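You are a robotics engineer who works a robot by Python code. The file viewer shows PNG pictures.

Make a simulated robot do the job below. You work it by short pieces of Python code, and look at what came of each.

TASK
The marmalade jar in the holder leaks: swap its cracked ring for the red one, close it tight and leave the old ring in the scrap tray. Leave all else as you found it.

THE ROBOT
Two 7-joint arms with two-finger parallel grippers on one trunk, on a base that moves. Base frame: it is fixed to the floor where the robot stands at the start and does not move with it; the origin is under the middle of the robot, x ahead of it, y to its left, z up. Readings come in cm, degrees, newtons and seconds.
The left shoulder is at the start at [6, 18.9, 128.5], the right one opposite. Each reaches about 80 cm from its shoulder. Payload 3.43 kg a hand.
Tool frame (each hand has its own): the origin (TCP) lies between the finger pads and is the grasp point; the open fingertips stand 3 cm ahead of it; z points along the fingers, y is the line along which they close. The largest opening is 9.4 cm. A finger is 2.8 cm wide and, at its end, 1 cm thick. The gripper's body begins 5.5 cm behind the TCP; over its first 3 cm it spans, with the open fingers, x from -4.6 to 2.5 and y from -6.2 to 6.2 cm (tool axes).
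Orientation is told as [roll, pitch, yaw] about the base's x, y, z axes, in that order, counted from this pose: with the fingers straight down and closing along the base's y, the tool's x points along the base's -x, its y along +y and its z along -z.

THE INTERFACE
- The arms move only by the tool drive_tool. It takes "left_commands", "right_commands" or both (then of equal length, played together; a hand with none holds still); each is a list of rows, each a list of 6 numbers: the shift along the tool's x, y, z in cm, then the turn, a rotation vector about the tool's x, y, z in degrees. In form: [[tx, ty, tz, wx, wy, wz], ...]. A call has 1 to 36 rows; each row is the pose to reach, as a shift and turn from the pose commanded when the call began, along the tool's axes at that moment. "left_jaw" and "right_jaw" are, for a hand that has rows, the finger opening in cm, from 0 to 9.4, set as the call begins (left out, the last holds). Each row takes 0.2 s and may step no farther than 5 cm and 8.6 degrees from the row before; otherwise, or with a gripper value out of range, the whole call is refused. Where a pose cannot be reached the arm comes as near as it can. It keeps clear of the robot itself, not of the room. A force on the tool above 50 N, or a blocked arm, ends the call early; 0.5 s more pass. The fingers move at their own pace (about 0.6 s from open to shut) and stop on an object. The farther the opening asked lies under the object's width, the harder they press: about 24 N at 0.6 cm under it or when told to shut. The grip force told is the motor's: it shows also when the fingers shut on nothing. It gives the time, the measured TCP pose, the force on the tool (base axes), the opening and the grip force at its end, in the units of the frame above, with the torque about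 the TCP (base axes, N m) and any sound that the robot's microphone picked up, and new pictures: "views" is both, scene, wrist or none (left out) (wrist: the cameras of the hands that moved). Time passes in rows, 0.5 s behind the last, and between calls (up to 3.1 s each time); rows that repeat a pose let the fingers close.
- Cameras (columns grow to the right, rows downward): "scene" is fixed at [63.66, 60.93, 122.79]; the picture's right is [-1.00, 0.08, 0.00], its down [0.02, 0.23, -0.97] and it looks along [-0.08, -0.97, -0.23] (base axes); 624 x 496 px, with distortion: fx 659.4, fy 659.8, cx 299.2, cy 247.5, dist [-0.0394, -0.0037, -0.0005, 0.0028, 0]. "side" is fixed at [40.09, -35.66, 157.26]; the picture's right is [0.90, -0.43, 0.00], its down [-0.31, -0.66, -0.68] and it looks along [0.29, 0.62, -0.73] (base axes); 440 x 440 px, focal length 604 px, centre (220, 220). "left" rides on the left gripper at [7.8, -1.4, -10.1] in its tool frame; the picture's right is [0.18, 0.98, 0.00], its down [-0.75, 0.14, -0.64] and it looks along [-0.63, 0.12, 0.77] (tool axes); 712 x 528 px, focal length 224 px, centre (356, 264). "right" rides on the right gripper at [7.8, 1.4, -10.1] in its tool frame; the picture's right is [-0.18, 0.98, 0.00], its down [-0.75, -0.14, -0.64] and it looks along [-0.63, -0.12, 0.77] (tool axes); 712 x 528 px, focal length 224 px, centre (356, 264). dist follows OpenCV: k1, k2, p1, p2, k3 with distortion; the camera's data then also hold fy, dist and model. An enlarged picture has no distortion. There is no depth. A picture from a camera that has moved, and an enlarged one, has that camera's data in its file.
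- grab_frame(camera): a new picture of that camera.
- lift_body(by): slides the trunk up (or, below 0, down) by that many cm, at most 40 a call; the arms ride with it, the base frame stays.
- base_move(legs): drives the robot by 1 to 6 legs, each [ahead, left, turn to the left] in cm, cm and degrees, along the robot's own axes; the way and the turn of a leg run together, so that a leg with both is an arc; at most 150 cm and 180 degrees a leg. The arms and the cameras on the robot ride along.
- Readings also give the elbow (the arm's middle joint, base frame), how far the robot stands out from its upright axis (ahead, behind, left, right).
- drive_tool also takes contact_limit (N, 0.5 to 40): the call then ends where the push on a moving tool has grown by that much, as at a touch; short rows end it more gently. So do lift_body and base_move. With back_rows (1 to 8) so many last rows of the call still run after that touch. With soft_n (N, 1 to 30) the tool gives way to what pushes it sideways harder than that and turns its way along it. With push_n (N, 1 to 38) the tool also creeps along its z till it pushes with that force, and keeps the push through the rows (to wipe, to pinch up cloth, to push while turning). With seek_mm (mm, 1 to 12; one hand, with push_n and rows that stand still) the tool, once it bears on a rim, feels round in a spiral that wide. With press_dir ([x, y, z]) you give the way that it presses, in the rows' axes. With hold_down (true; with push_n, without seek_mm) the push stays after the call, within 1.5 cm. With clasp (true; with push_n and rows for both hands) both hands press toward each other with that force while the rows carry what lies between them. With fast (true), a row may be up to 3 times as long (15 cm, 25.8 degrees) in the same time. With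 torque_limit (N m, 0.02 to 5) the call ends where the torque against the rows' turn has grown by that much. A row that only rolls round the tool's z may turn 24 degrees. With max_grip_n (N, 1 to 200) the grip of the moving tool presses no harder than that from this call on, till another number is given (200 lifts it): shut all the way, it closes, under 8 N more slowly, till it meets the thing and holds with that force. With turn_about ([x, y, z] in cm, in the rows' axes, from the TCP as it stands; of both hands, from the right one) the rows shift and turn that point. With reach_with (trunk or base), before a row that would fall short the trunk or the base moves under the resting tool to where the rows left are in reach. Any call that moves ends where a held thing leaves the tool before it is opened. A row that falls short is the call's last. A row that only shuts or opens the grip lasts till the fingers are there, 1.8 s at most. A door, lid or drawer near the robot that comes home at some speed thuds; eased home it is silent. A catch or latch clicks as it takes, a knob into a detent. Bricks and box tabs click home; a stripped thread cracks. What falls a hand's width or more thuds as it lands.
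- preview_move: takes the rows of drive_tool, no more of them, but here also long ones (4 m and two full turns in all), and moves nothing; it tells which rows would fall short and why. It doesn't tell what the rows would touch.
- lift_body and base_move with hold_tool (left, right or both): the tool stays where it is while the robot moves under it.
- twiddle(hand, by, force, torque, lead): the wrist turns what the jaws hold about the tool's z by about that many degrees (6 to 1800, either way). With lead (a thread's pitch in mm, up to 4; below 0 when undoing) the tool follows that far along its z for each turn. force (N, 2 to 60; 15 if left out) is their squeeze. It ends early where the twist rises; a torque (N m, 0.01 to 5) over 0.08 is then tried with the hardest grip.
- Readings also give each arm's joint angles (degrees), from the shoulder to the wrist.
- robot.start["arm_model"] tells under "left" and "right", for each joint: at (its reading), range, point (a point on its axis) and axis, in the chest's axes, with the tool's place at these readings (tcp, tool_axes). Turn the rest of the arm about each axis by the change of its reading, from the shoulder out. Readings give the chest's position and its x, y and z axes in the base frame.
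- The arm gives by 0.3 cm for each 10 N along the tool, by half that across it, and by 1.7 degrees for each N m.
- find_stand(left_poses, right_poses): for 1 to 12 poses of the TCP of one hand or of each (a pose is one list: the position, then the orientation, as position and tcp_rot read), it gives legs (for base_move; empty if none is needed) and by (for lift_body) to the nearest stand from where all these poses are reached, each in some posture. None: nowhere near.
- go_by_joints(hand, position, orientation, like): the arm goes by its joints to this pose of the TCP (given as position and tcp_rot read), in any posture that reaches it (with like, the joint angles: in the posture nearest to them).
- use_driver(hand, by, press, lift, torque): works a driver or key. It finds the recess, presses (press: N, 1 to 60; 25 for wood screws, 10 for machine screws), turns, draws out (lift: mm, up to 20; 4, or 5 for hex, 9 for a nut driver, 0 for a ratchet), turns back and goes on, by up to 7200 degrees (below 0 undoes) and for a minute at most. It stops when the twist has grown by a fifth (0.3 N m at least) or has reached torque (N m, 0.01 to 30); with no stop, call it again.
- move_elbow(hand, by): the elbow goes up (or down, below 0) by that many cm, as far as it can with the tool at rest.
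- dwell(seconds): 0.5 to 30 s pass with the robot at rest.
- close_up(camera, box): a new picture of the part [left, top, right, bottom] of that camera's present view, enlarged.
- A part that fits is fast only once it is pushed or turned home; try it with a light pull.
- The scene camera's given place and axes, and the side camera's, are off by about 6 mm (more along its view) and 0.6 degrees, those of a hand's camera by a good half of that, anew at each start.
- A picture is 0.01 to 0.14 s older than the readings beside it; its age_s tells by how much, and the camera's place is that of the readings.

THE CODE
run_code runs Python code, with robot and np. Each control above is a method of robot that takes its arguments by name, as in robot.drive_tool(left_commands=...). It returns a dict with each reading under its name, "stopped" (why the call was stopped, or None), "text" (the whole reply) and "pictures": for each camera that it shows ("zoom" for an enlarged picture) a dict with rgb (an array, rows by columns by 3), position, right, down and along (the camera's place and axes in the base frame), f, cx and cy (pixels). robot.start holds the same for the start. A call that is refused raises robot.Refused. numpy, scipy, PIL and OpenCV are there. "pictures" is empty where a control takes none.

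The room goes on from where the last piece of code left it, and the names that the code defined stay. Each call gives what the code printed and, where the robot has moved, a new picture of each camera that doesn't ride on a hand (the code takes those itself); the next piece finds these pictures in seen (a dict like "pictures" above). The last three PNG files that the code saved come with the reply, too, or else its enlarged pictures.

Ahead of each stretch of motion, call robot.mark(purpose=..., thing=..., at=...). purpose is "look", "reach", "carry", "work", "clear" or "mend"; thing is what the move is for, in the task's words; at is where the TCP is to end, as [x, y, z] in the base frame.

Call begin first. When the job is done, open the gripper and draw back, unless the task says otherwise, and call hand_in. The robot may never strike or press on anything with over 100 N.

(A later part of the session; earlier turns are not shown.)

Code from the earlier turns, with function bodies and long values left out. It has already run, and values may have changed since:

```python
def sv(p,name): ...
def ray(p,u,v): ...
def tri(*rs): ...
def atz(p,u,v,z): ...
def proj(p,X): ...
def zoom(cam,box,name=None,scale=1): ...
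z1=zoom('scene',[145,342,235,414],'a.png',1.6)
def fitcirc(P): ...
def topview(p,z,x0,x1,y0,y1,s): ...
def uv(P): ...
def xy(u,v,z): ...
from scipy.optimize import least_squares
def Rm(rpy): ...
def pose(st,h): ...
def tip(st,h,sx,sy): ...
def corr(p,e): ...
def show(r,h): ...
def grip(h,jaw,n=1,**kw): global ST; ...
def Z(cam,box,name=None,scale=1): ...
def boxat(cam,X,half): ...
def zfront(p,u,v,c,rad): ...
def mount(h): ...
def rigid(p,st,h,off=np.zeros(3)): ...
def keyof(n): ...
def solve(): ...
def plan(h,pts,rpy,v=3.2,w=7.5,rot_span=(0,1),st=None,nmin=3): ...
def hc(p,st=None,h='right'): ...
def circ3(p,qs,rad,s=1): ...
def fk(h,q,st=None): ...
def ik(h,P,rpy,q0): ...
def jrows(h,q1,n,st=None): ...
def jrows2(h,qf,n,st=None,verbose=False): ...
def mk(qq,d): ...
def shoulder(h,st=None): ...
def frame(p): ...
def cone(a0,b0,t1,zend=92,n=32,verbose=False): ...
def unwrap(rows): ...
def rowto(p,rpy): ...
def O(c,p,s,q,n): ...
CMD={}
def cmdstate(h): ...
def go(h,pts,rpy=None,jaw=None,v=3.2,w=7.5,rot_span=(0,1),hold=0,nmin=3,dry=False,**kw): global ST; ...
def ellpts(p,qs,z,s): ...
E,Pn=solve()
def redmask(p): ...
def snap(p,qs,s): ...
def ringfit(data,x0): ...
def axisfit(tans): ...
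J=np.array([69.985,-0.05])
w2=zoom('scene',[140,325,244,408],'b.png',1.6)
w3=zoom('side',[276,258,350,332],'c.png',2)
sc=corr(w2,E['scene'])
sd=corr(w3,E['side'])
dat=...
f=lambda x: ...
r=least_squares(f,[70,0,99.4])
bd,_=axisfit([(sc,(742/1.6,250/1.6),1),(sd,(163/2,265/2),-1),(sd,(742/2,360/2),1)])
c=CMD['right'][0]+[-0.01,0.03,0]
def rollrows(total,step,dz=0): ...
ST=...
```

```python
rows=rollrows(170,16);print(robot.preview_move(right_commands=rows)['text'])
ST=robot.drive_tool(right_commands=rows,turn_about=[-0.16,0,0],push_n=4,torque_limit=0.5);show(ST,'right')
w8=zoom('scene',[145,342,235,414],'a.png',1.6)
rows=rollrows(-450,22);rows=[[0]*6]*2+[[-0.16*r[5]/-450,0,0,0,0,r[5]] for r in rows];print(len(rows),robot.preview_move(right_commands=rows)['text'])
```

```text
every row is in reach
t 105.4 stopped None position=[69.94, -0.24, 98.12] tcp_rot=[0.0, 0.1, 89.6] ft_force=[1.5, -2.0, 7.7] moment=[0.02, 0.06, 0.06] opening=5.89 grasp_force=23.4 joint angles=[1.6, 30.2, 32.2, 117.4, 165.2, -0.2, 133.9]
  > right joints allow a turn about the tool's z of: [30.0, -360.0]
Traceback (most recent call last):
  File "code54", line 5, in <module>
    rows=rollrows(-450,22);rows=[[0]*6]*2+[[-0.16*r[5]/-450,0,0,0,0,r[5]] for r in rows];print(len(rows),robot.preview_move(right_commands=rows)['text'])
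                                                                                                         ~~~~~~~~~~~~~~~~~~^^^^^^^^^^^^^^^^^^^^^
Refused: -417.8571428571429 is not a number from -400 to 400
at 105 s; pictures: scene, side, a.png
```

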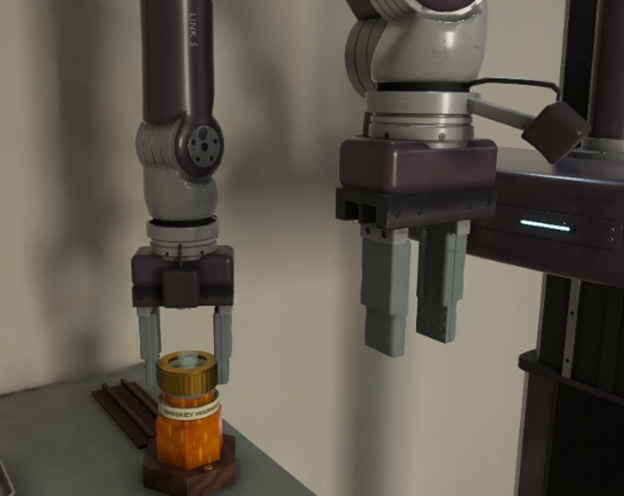

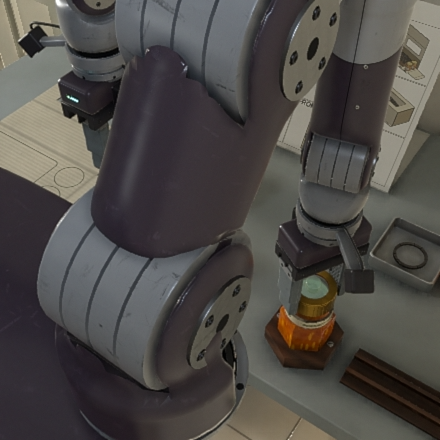

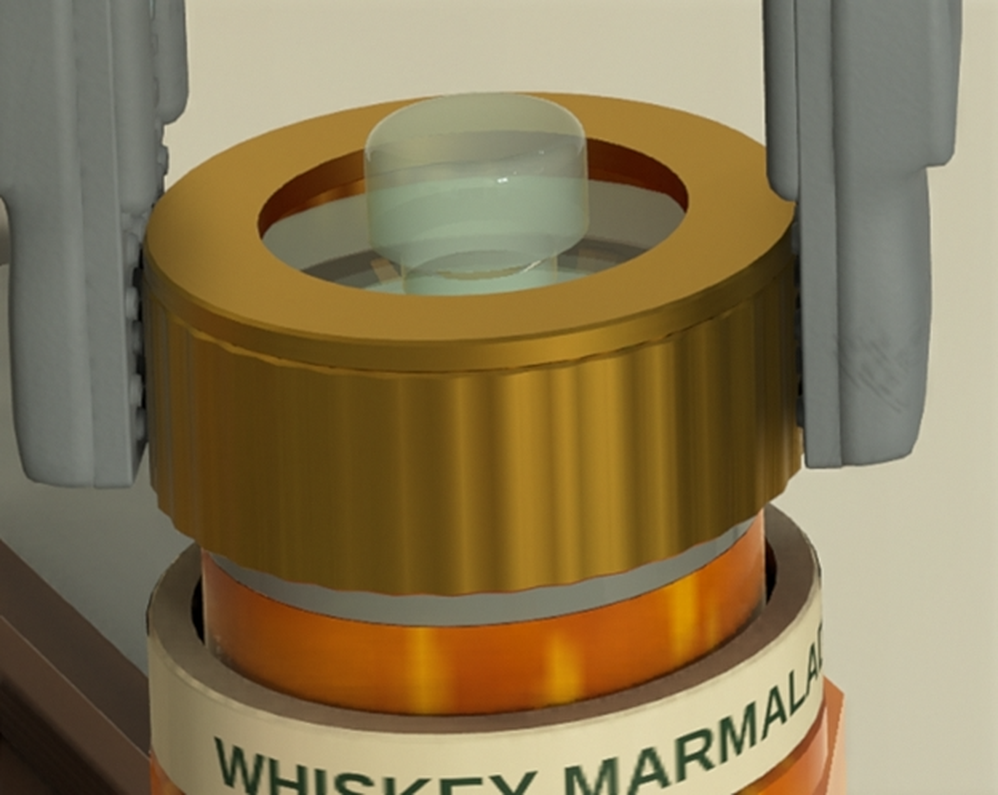

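```python
rows=rollrows(-395,22);rows=[[0]*6]*2+[[-0.16*r[5]/-395,0,0,0,0,r[5]] for r in rows];pv=robot.preview_move(right_commands=rows)['text'];print(len(rows),pv)
assert 'every row' in pv
ST=robot.drive_tool(right_commands=rows,right_jaw=7.2);show(ST,'right')
if np.linalg.norm(np.array(ST['right_position'][:2])-J)<.2: grip('right',0)
w9=zoom('right',[246,140,466,303],'a.png',1.5)
w10=zoom('scene',[145,342,235,414],'b.png',1.6)
```

```text
21 every row is in reach
t 110.7 stopped None position=[69.97, -0.05, 97.87] tcp_rot=[0.1, 0.2, 125.4] ft_force=[0.2, 0.7, -0.6] moment=[-0.02, -0.03, 0.01] opening=7.27 grasp_force=0.1 joint angles=[1.2, 30.3, 32.6, 116.8, -37.3, 0.3, -59.0]
  > right joints allow a turn about the tool's z of: [360.0, -240.0]
t 111.5 stopped None position=[69.93, -0.03, 97.91] tcp_rot=[0.2, 0.2, 125.0] ft_force=[-1.1, -0.5, 3.0] moment=[0.01, -0.01, 0.04] opening=5.8 grasp_force=23.9 joint angles=[1.1, 31.0, 31.5, 117.3, -37.1, 0.4, -58.8]
  > right joints allow a turn about the tool's z of: [360.0, -240.0]
at 112 s; pictures: scene, side, a.png, b.png
```

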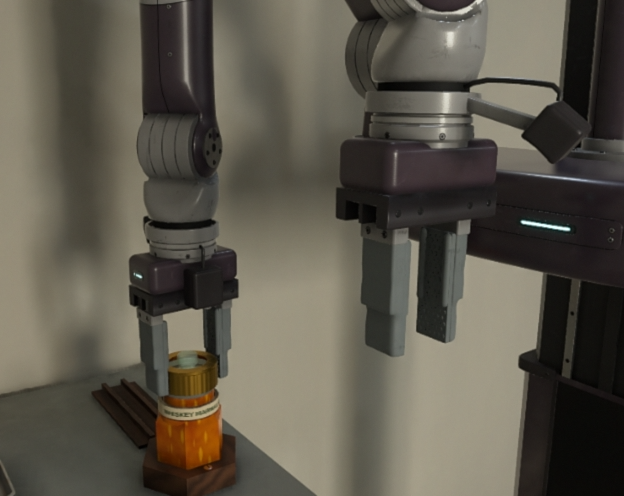

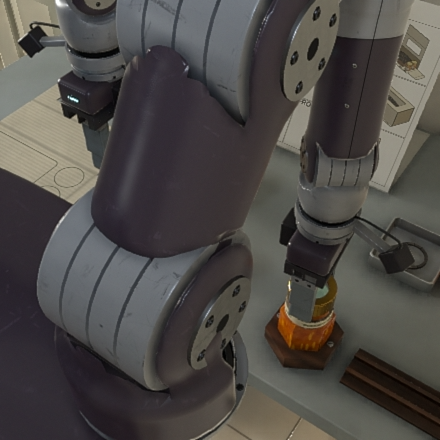

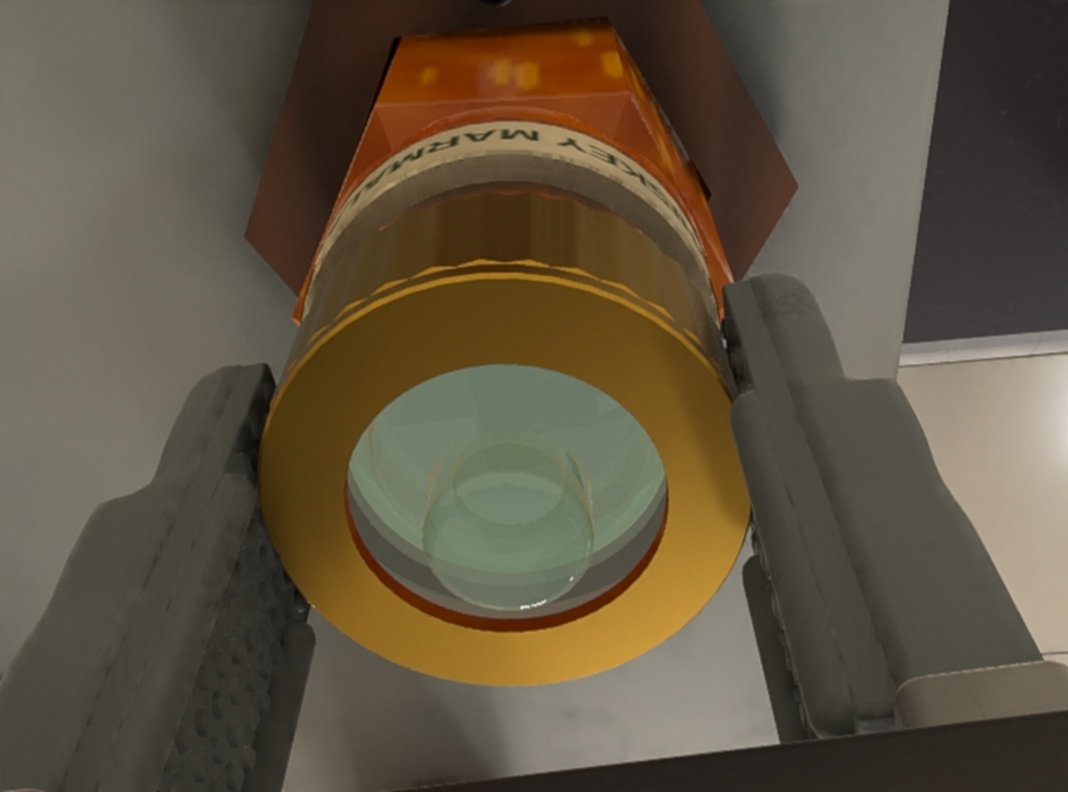

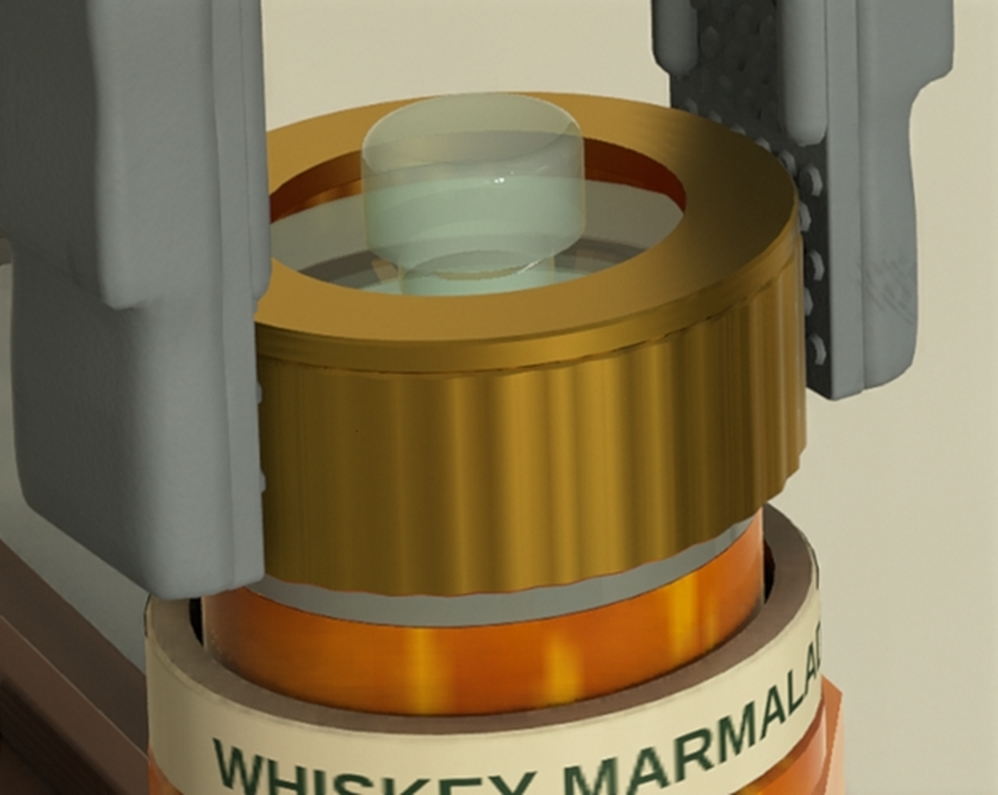

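```python
steps=[9]+[19]*14+[12,8]+[5]*17
rows=[[0,0,float(a/360*.36),0,0,float(a)] for a in np.cumsum(steps)];print(len(rows),rows[-1],robot.preview_move(right_commands=rows)['text'])
ST=robot.drive_tool(right_commands=rows,torque_limit=0.7);show(ST,'right')
w11=zoom('right',[246,140,466,303],'a.png',1.5)
w12=zoom('scene',[145,342,235,414],'b.png',1.6)
```

```text
34 [0, 0, 0.38, 0, 0, 380.0] every row is in reach
t 117.9 stopped stopped in row 29 (right hand): the torque grew by the amount asked; the commanded pose is now the measured one position=[70.02, 0.04, 97.72] tcp_rot=[0.1, -0.1, 136.0] ft_force=[-1.5, -0.2, -0.3] moment=[0.03, 0.0, -0.01] opening=5.8 grasp_force=24.7 joint angles=[1.3, 30.9, 33.0, 116.2, 134.4, 0.0, 118.7]
  > right joints allow a turn about the tool's z of: [80.0, -360.0]
  > stopped in row 29 (right hand): the torque grew by the amount asked; the commanded pose is now the measured one
at 118 s; pictures: scene, side, a.png, b.png
```

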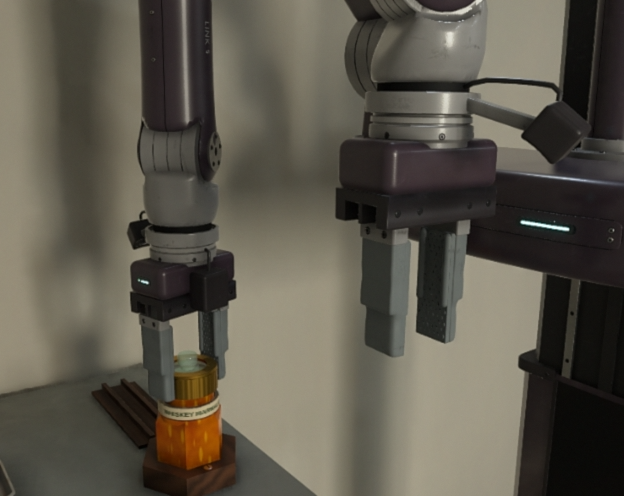

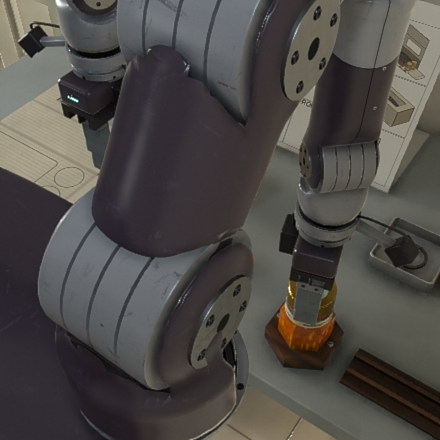

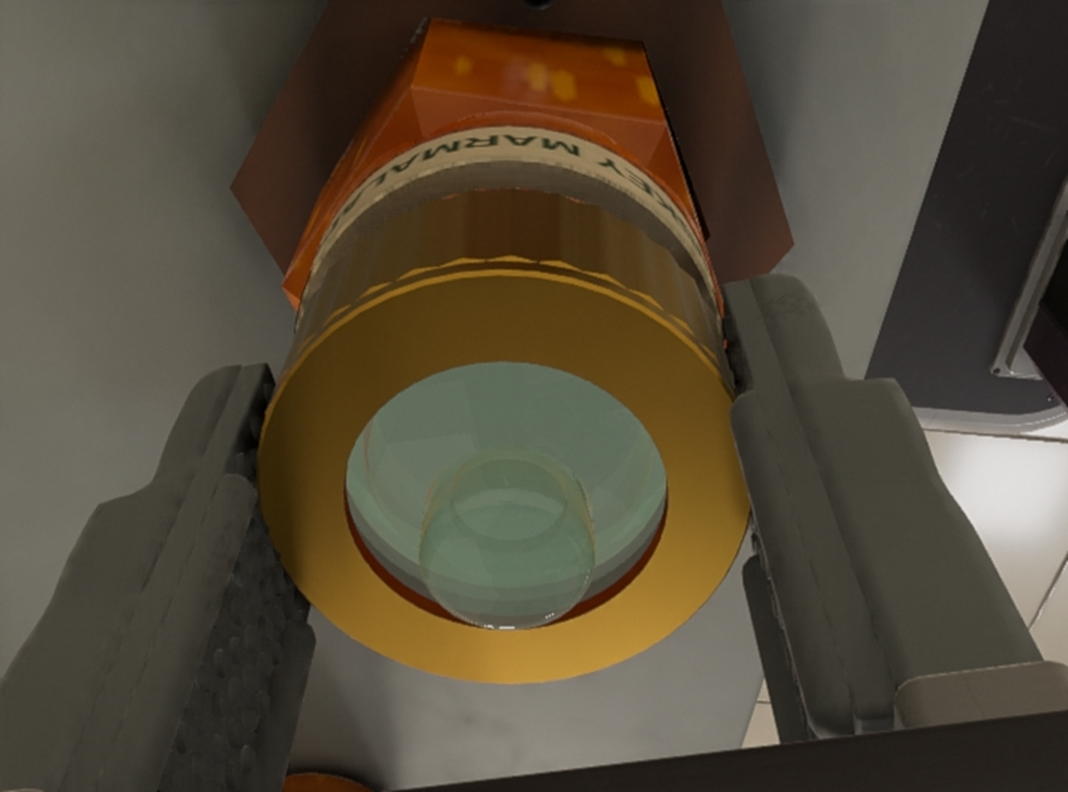

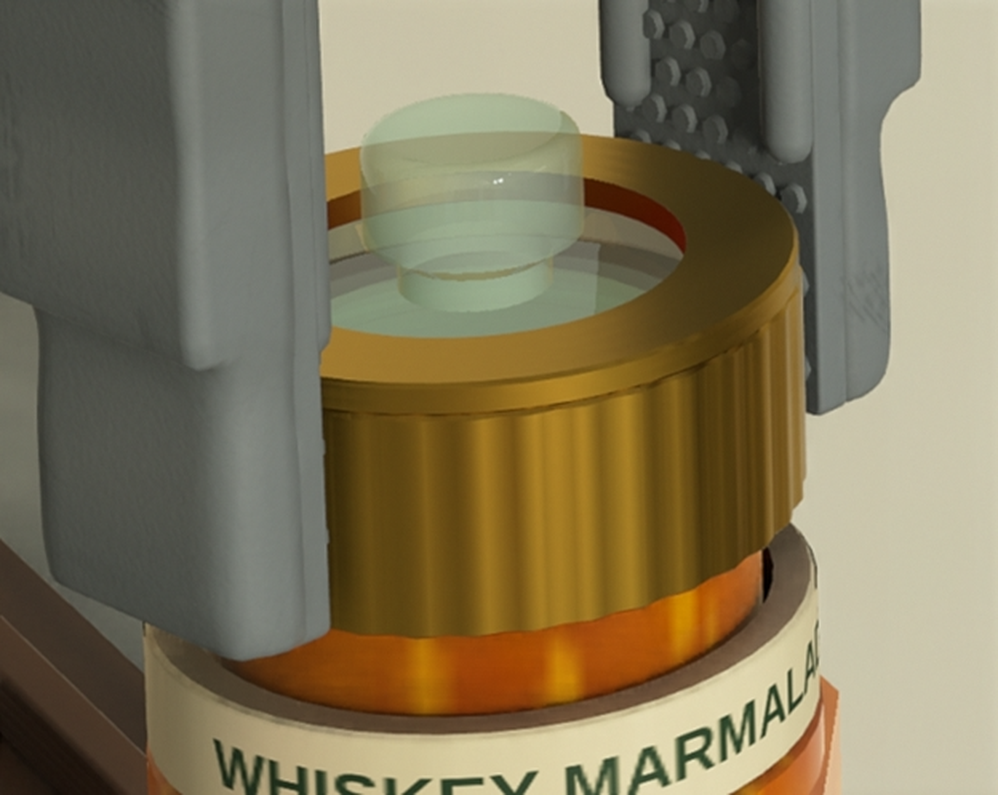

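```python
def edge(p,cols,r0,r1,ch):
    out=[]
    a=p['rgb'].astype(float);g=ch(a)
    for c in cols:
        col=g[r0:r1,c];d=np.abs(np.diff(col));i=d.argmax();lo=max(0,i-2);w=d[lo:i+3];out.append(r0+.5+(w*np.arange(lo,lo+len(w))).sum()/w.sum())
    return np.mean(out)
bl=lambda a:a[...,2]-a[...,0];gr=lambda a:a[...,1]/(a[...,0]+1)
for n,p in (('start',z1),('390',w10),('now',w12)):
    k=-26 if n=='390' else 0
    print(n,'inner edge',edge(p,range(255,300),204+k,220+k,bl),'bottom',edge(p,range(250,330),388+k,406+k,gr),'collar',edge(p,range(250,330),440,452,gr))
```

```text
start inner edge 210.10990880493938 bottom 395.6665569695166 collar 446.4882278188118
390 inner edge 184.3894125934 bottom 371.65618313450204 collar 446.82692436279996
now inner edge 210.5185809747127 bottom 396.1190547615004 collar 446.70100812275166
at 118 s; pictures: none, as the robot has not moved
```

```python
robot.mark(purpose='clear',thing='screw band of the marmalade jar',at=[70.0,0.0,109.7])
grip('right',8.6)
ST=robot.lift_body(by=12);show(ST,'right')
e1=zoom('scene',[145,342,235,414],'a.png',1.6)
e2=zoom('side',[255,200,440,385],'b.png',2)
e3=robot.grab_frame(camera='right')['pictures']['right'];sv(e3,'c.png')
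print('inner edge',edge(e1,range(255,300),204,220,bl),'bottom',edge(e1,range(250,330),388,406,gr))
```

```text
t 118.6 stopped None position=[70.02, 0.08, 97.75] tcp_rot=[0.2, -0.1, 136.0] ft_force=[-0.4, 0.1, 0.1] moment=[0.02, 0.0, -0.02] opening=8.6 grasp_force=0.0 joint angles=[1.2, 31.3, 32.3, 116.6, 134.4, 0.0, 118.7]
  > right joints allow a turn about the tool's z of: [80.0, -360.0]
t 120.6 stopped None position=[69.99, 0.03, 109.49] tcp_rot=[0.2, -0.1, 136.0] ft_force=[-0.4, -0.2, -0.6] moment=[-0.01, 0.0, 0.0] opening=8.6 grasp_force=0.1 joint angles=[1.3, 31.3, 32.6, 116.3, 139.9, 0.0, 113.0]
inner edge 210.51054059924897 bottom 396.1266642286308
at 121 s; pictures: scene, side, a.png, b.png, c.png
```

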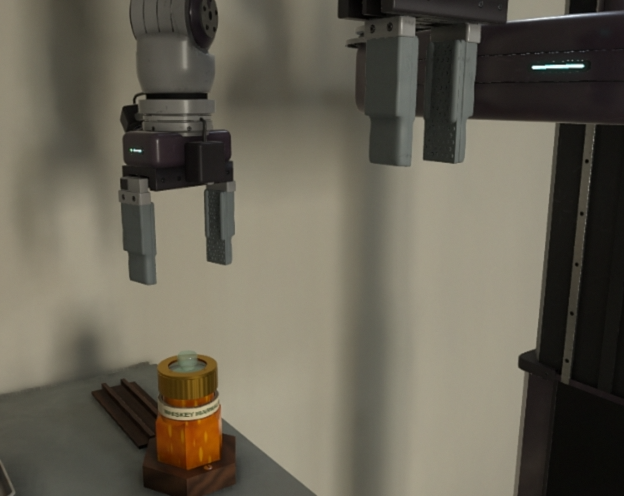

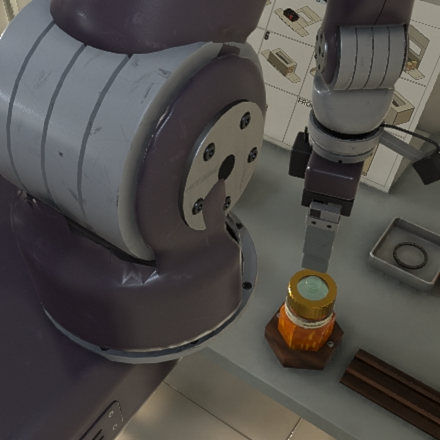

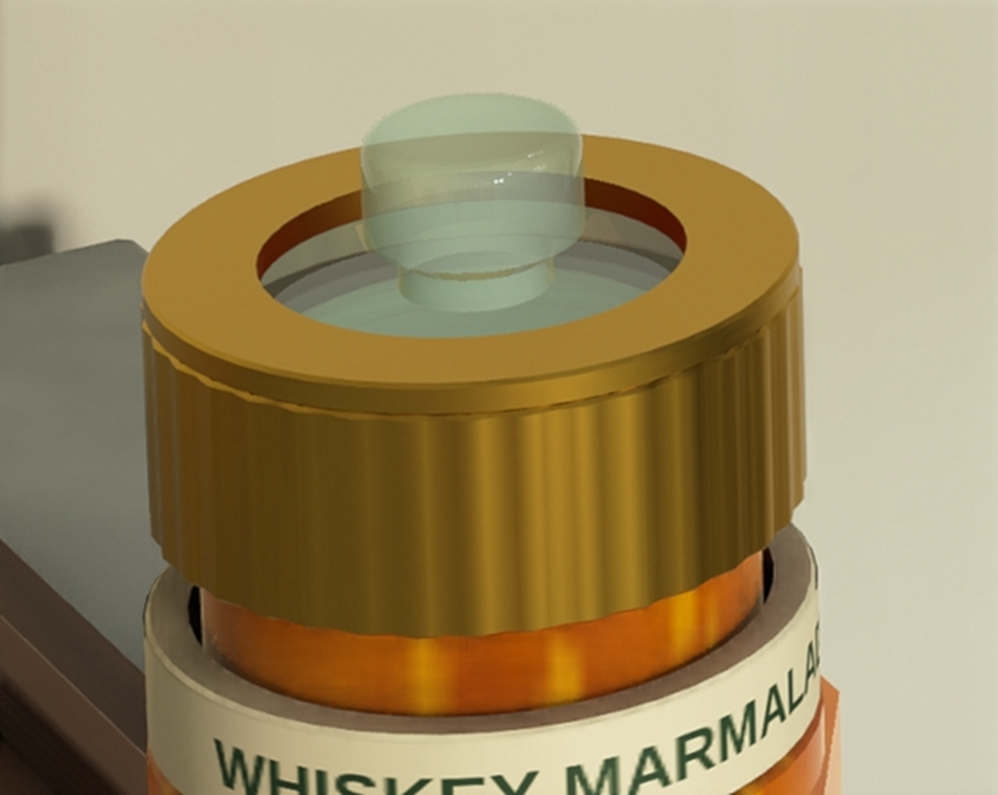

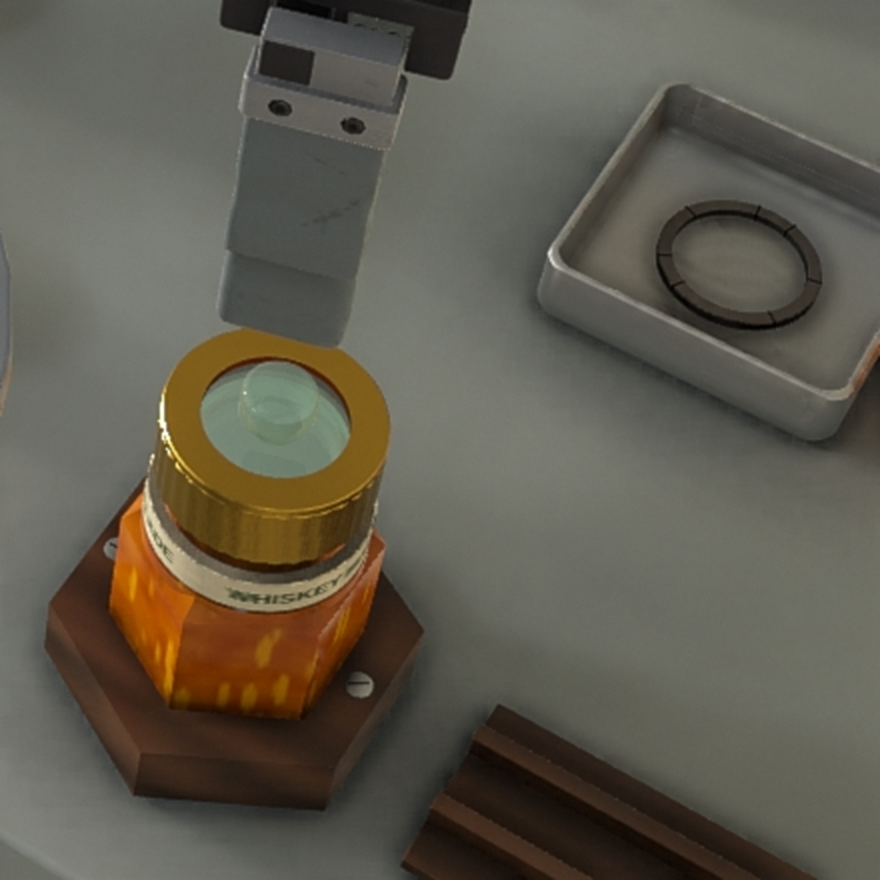

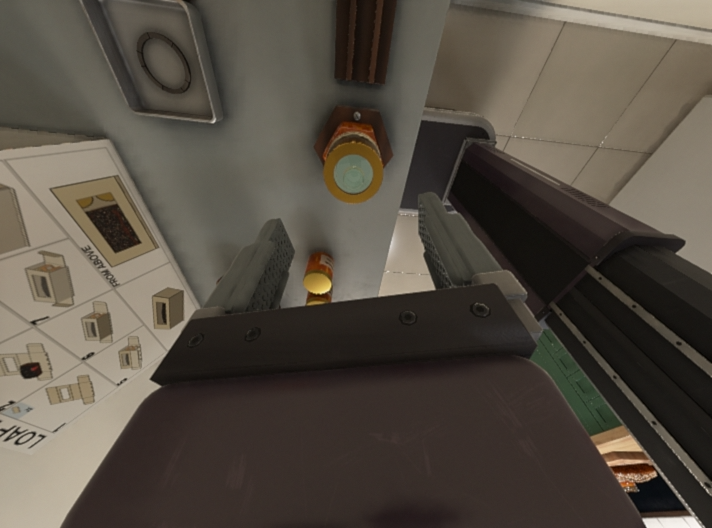

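Request:
hand_in()

```text
Handed in.
```

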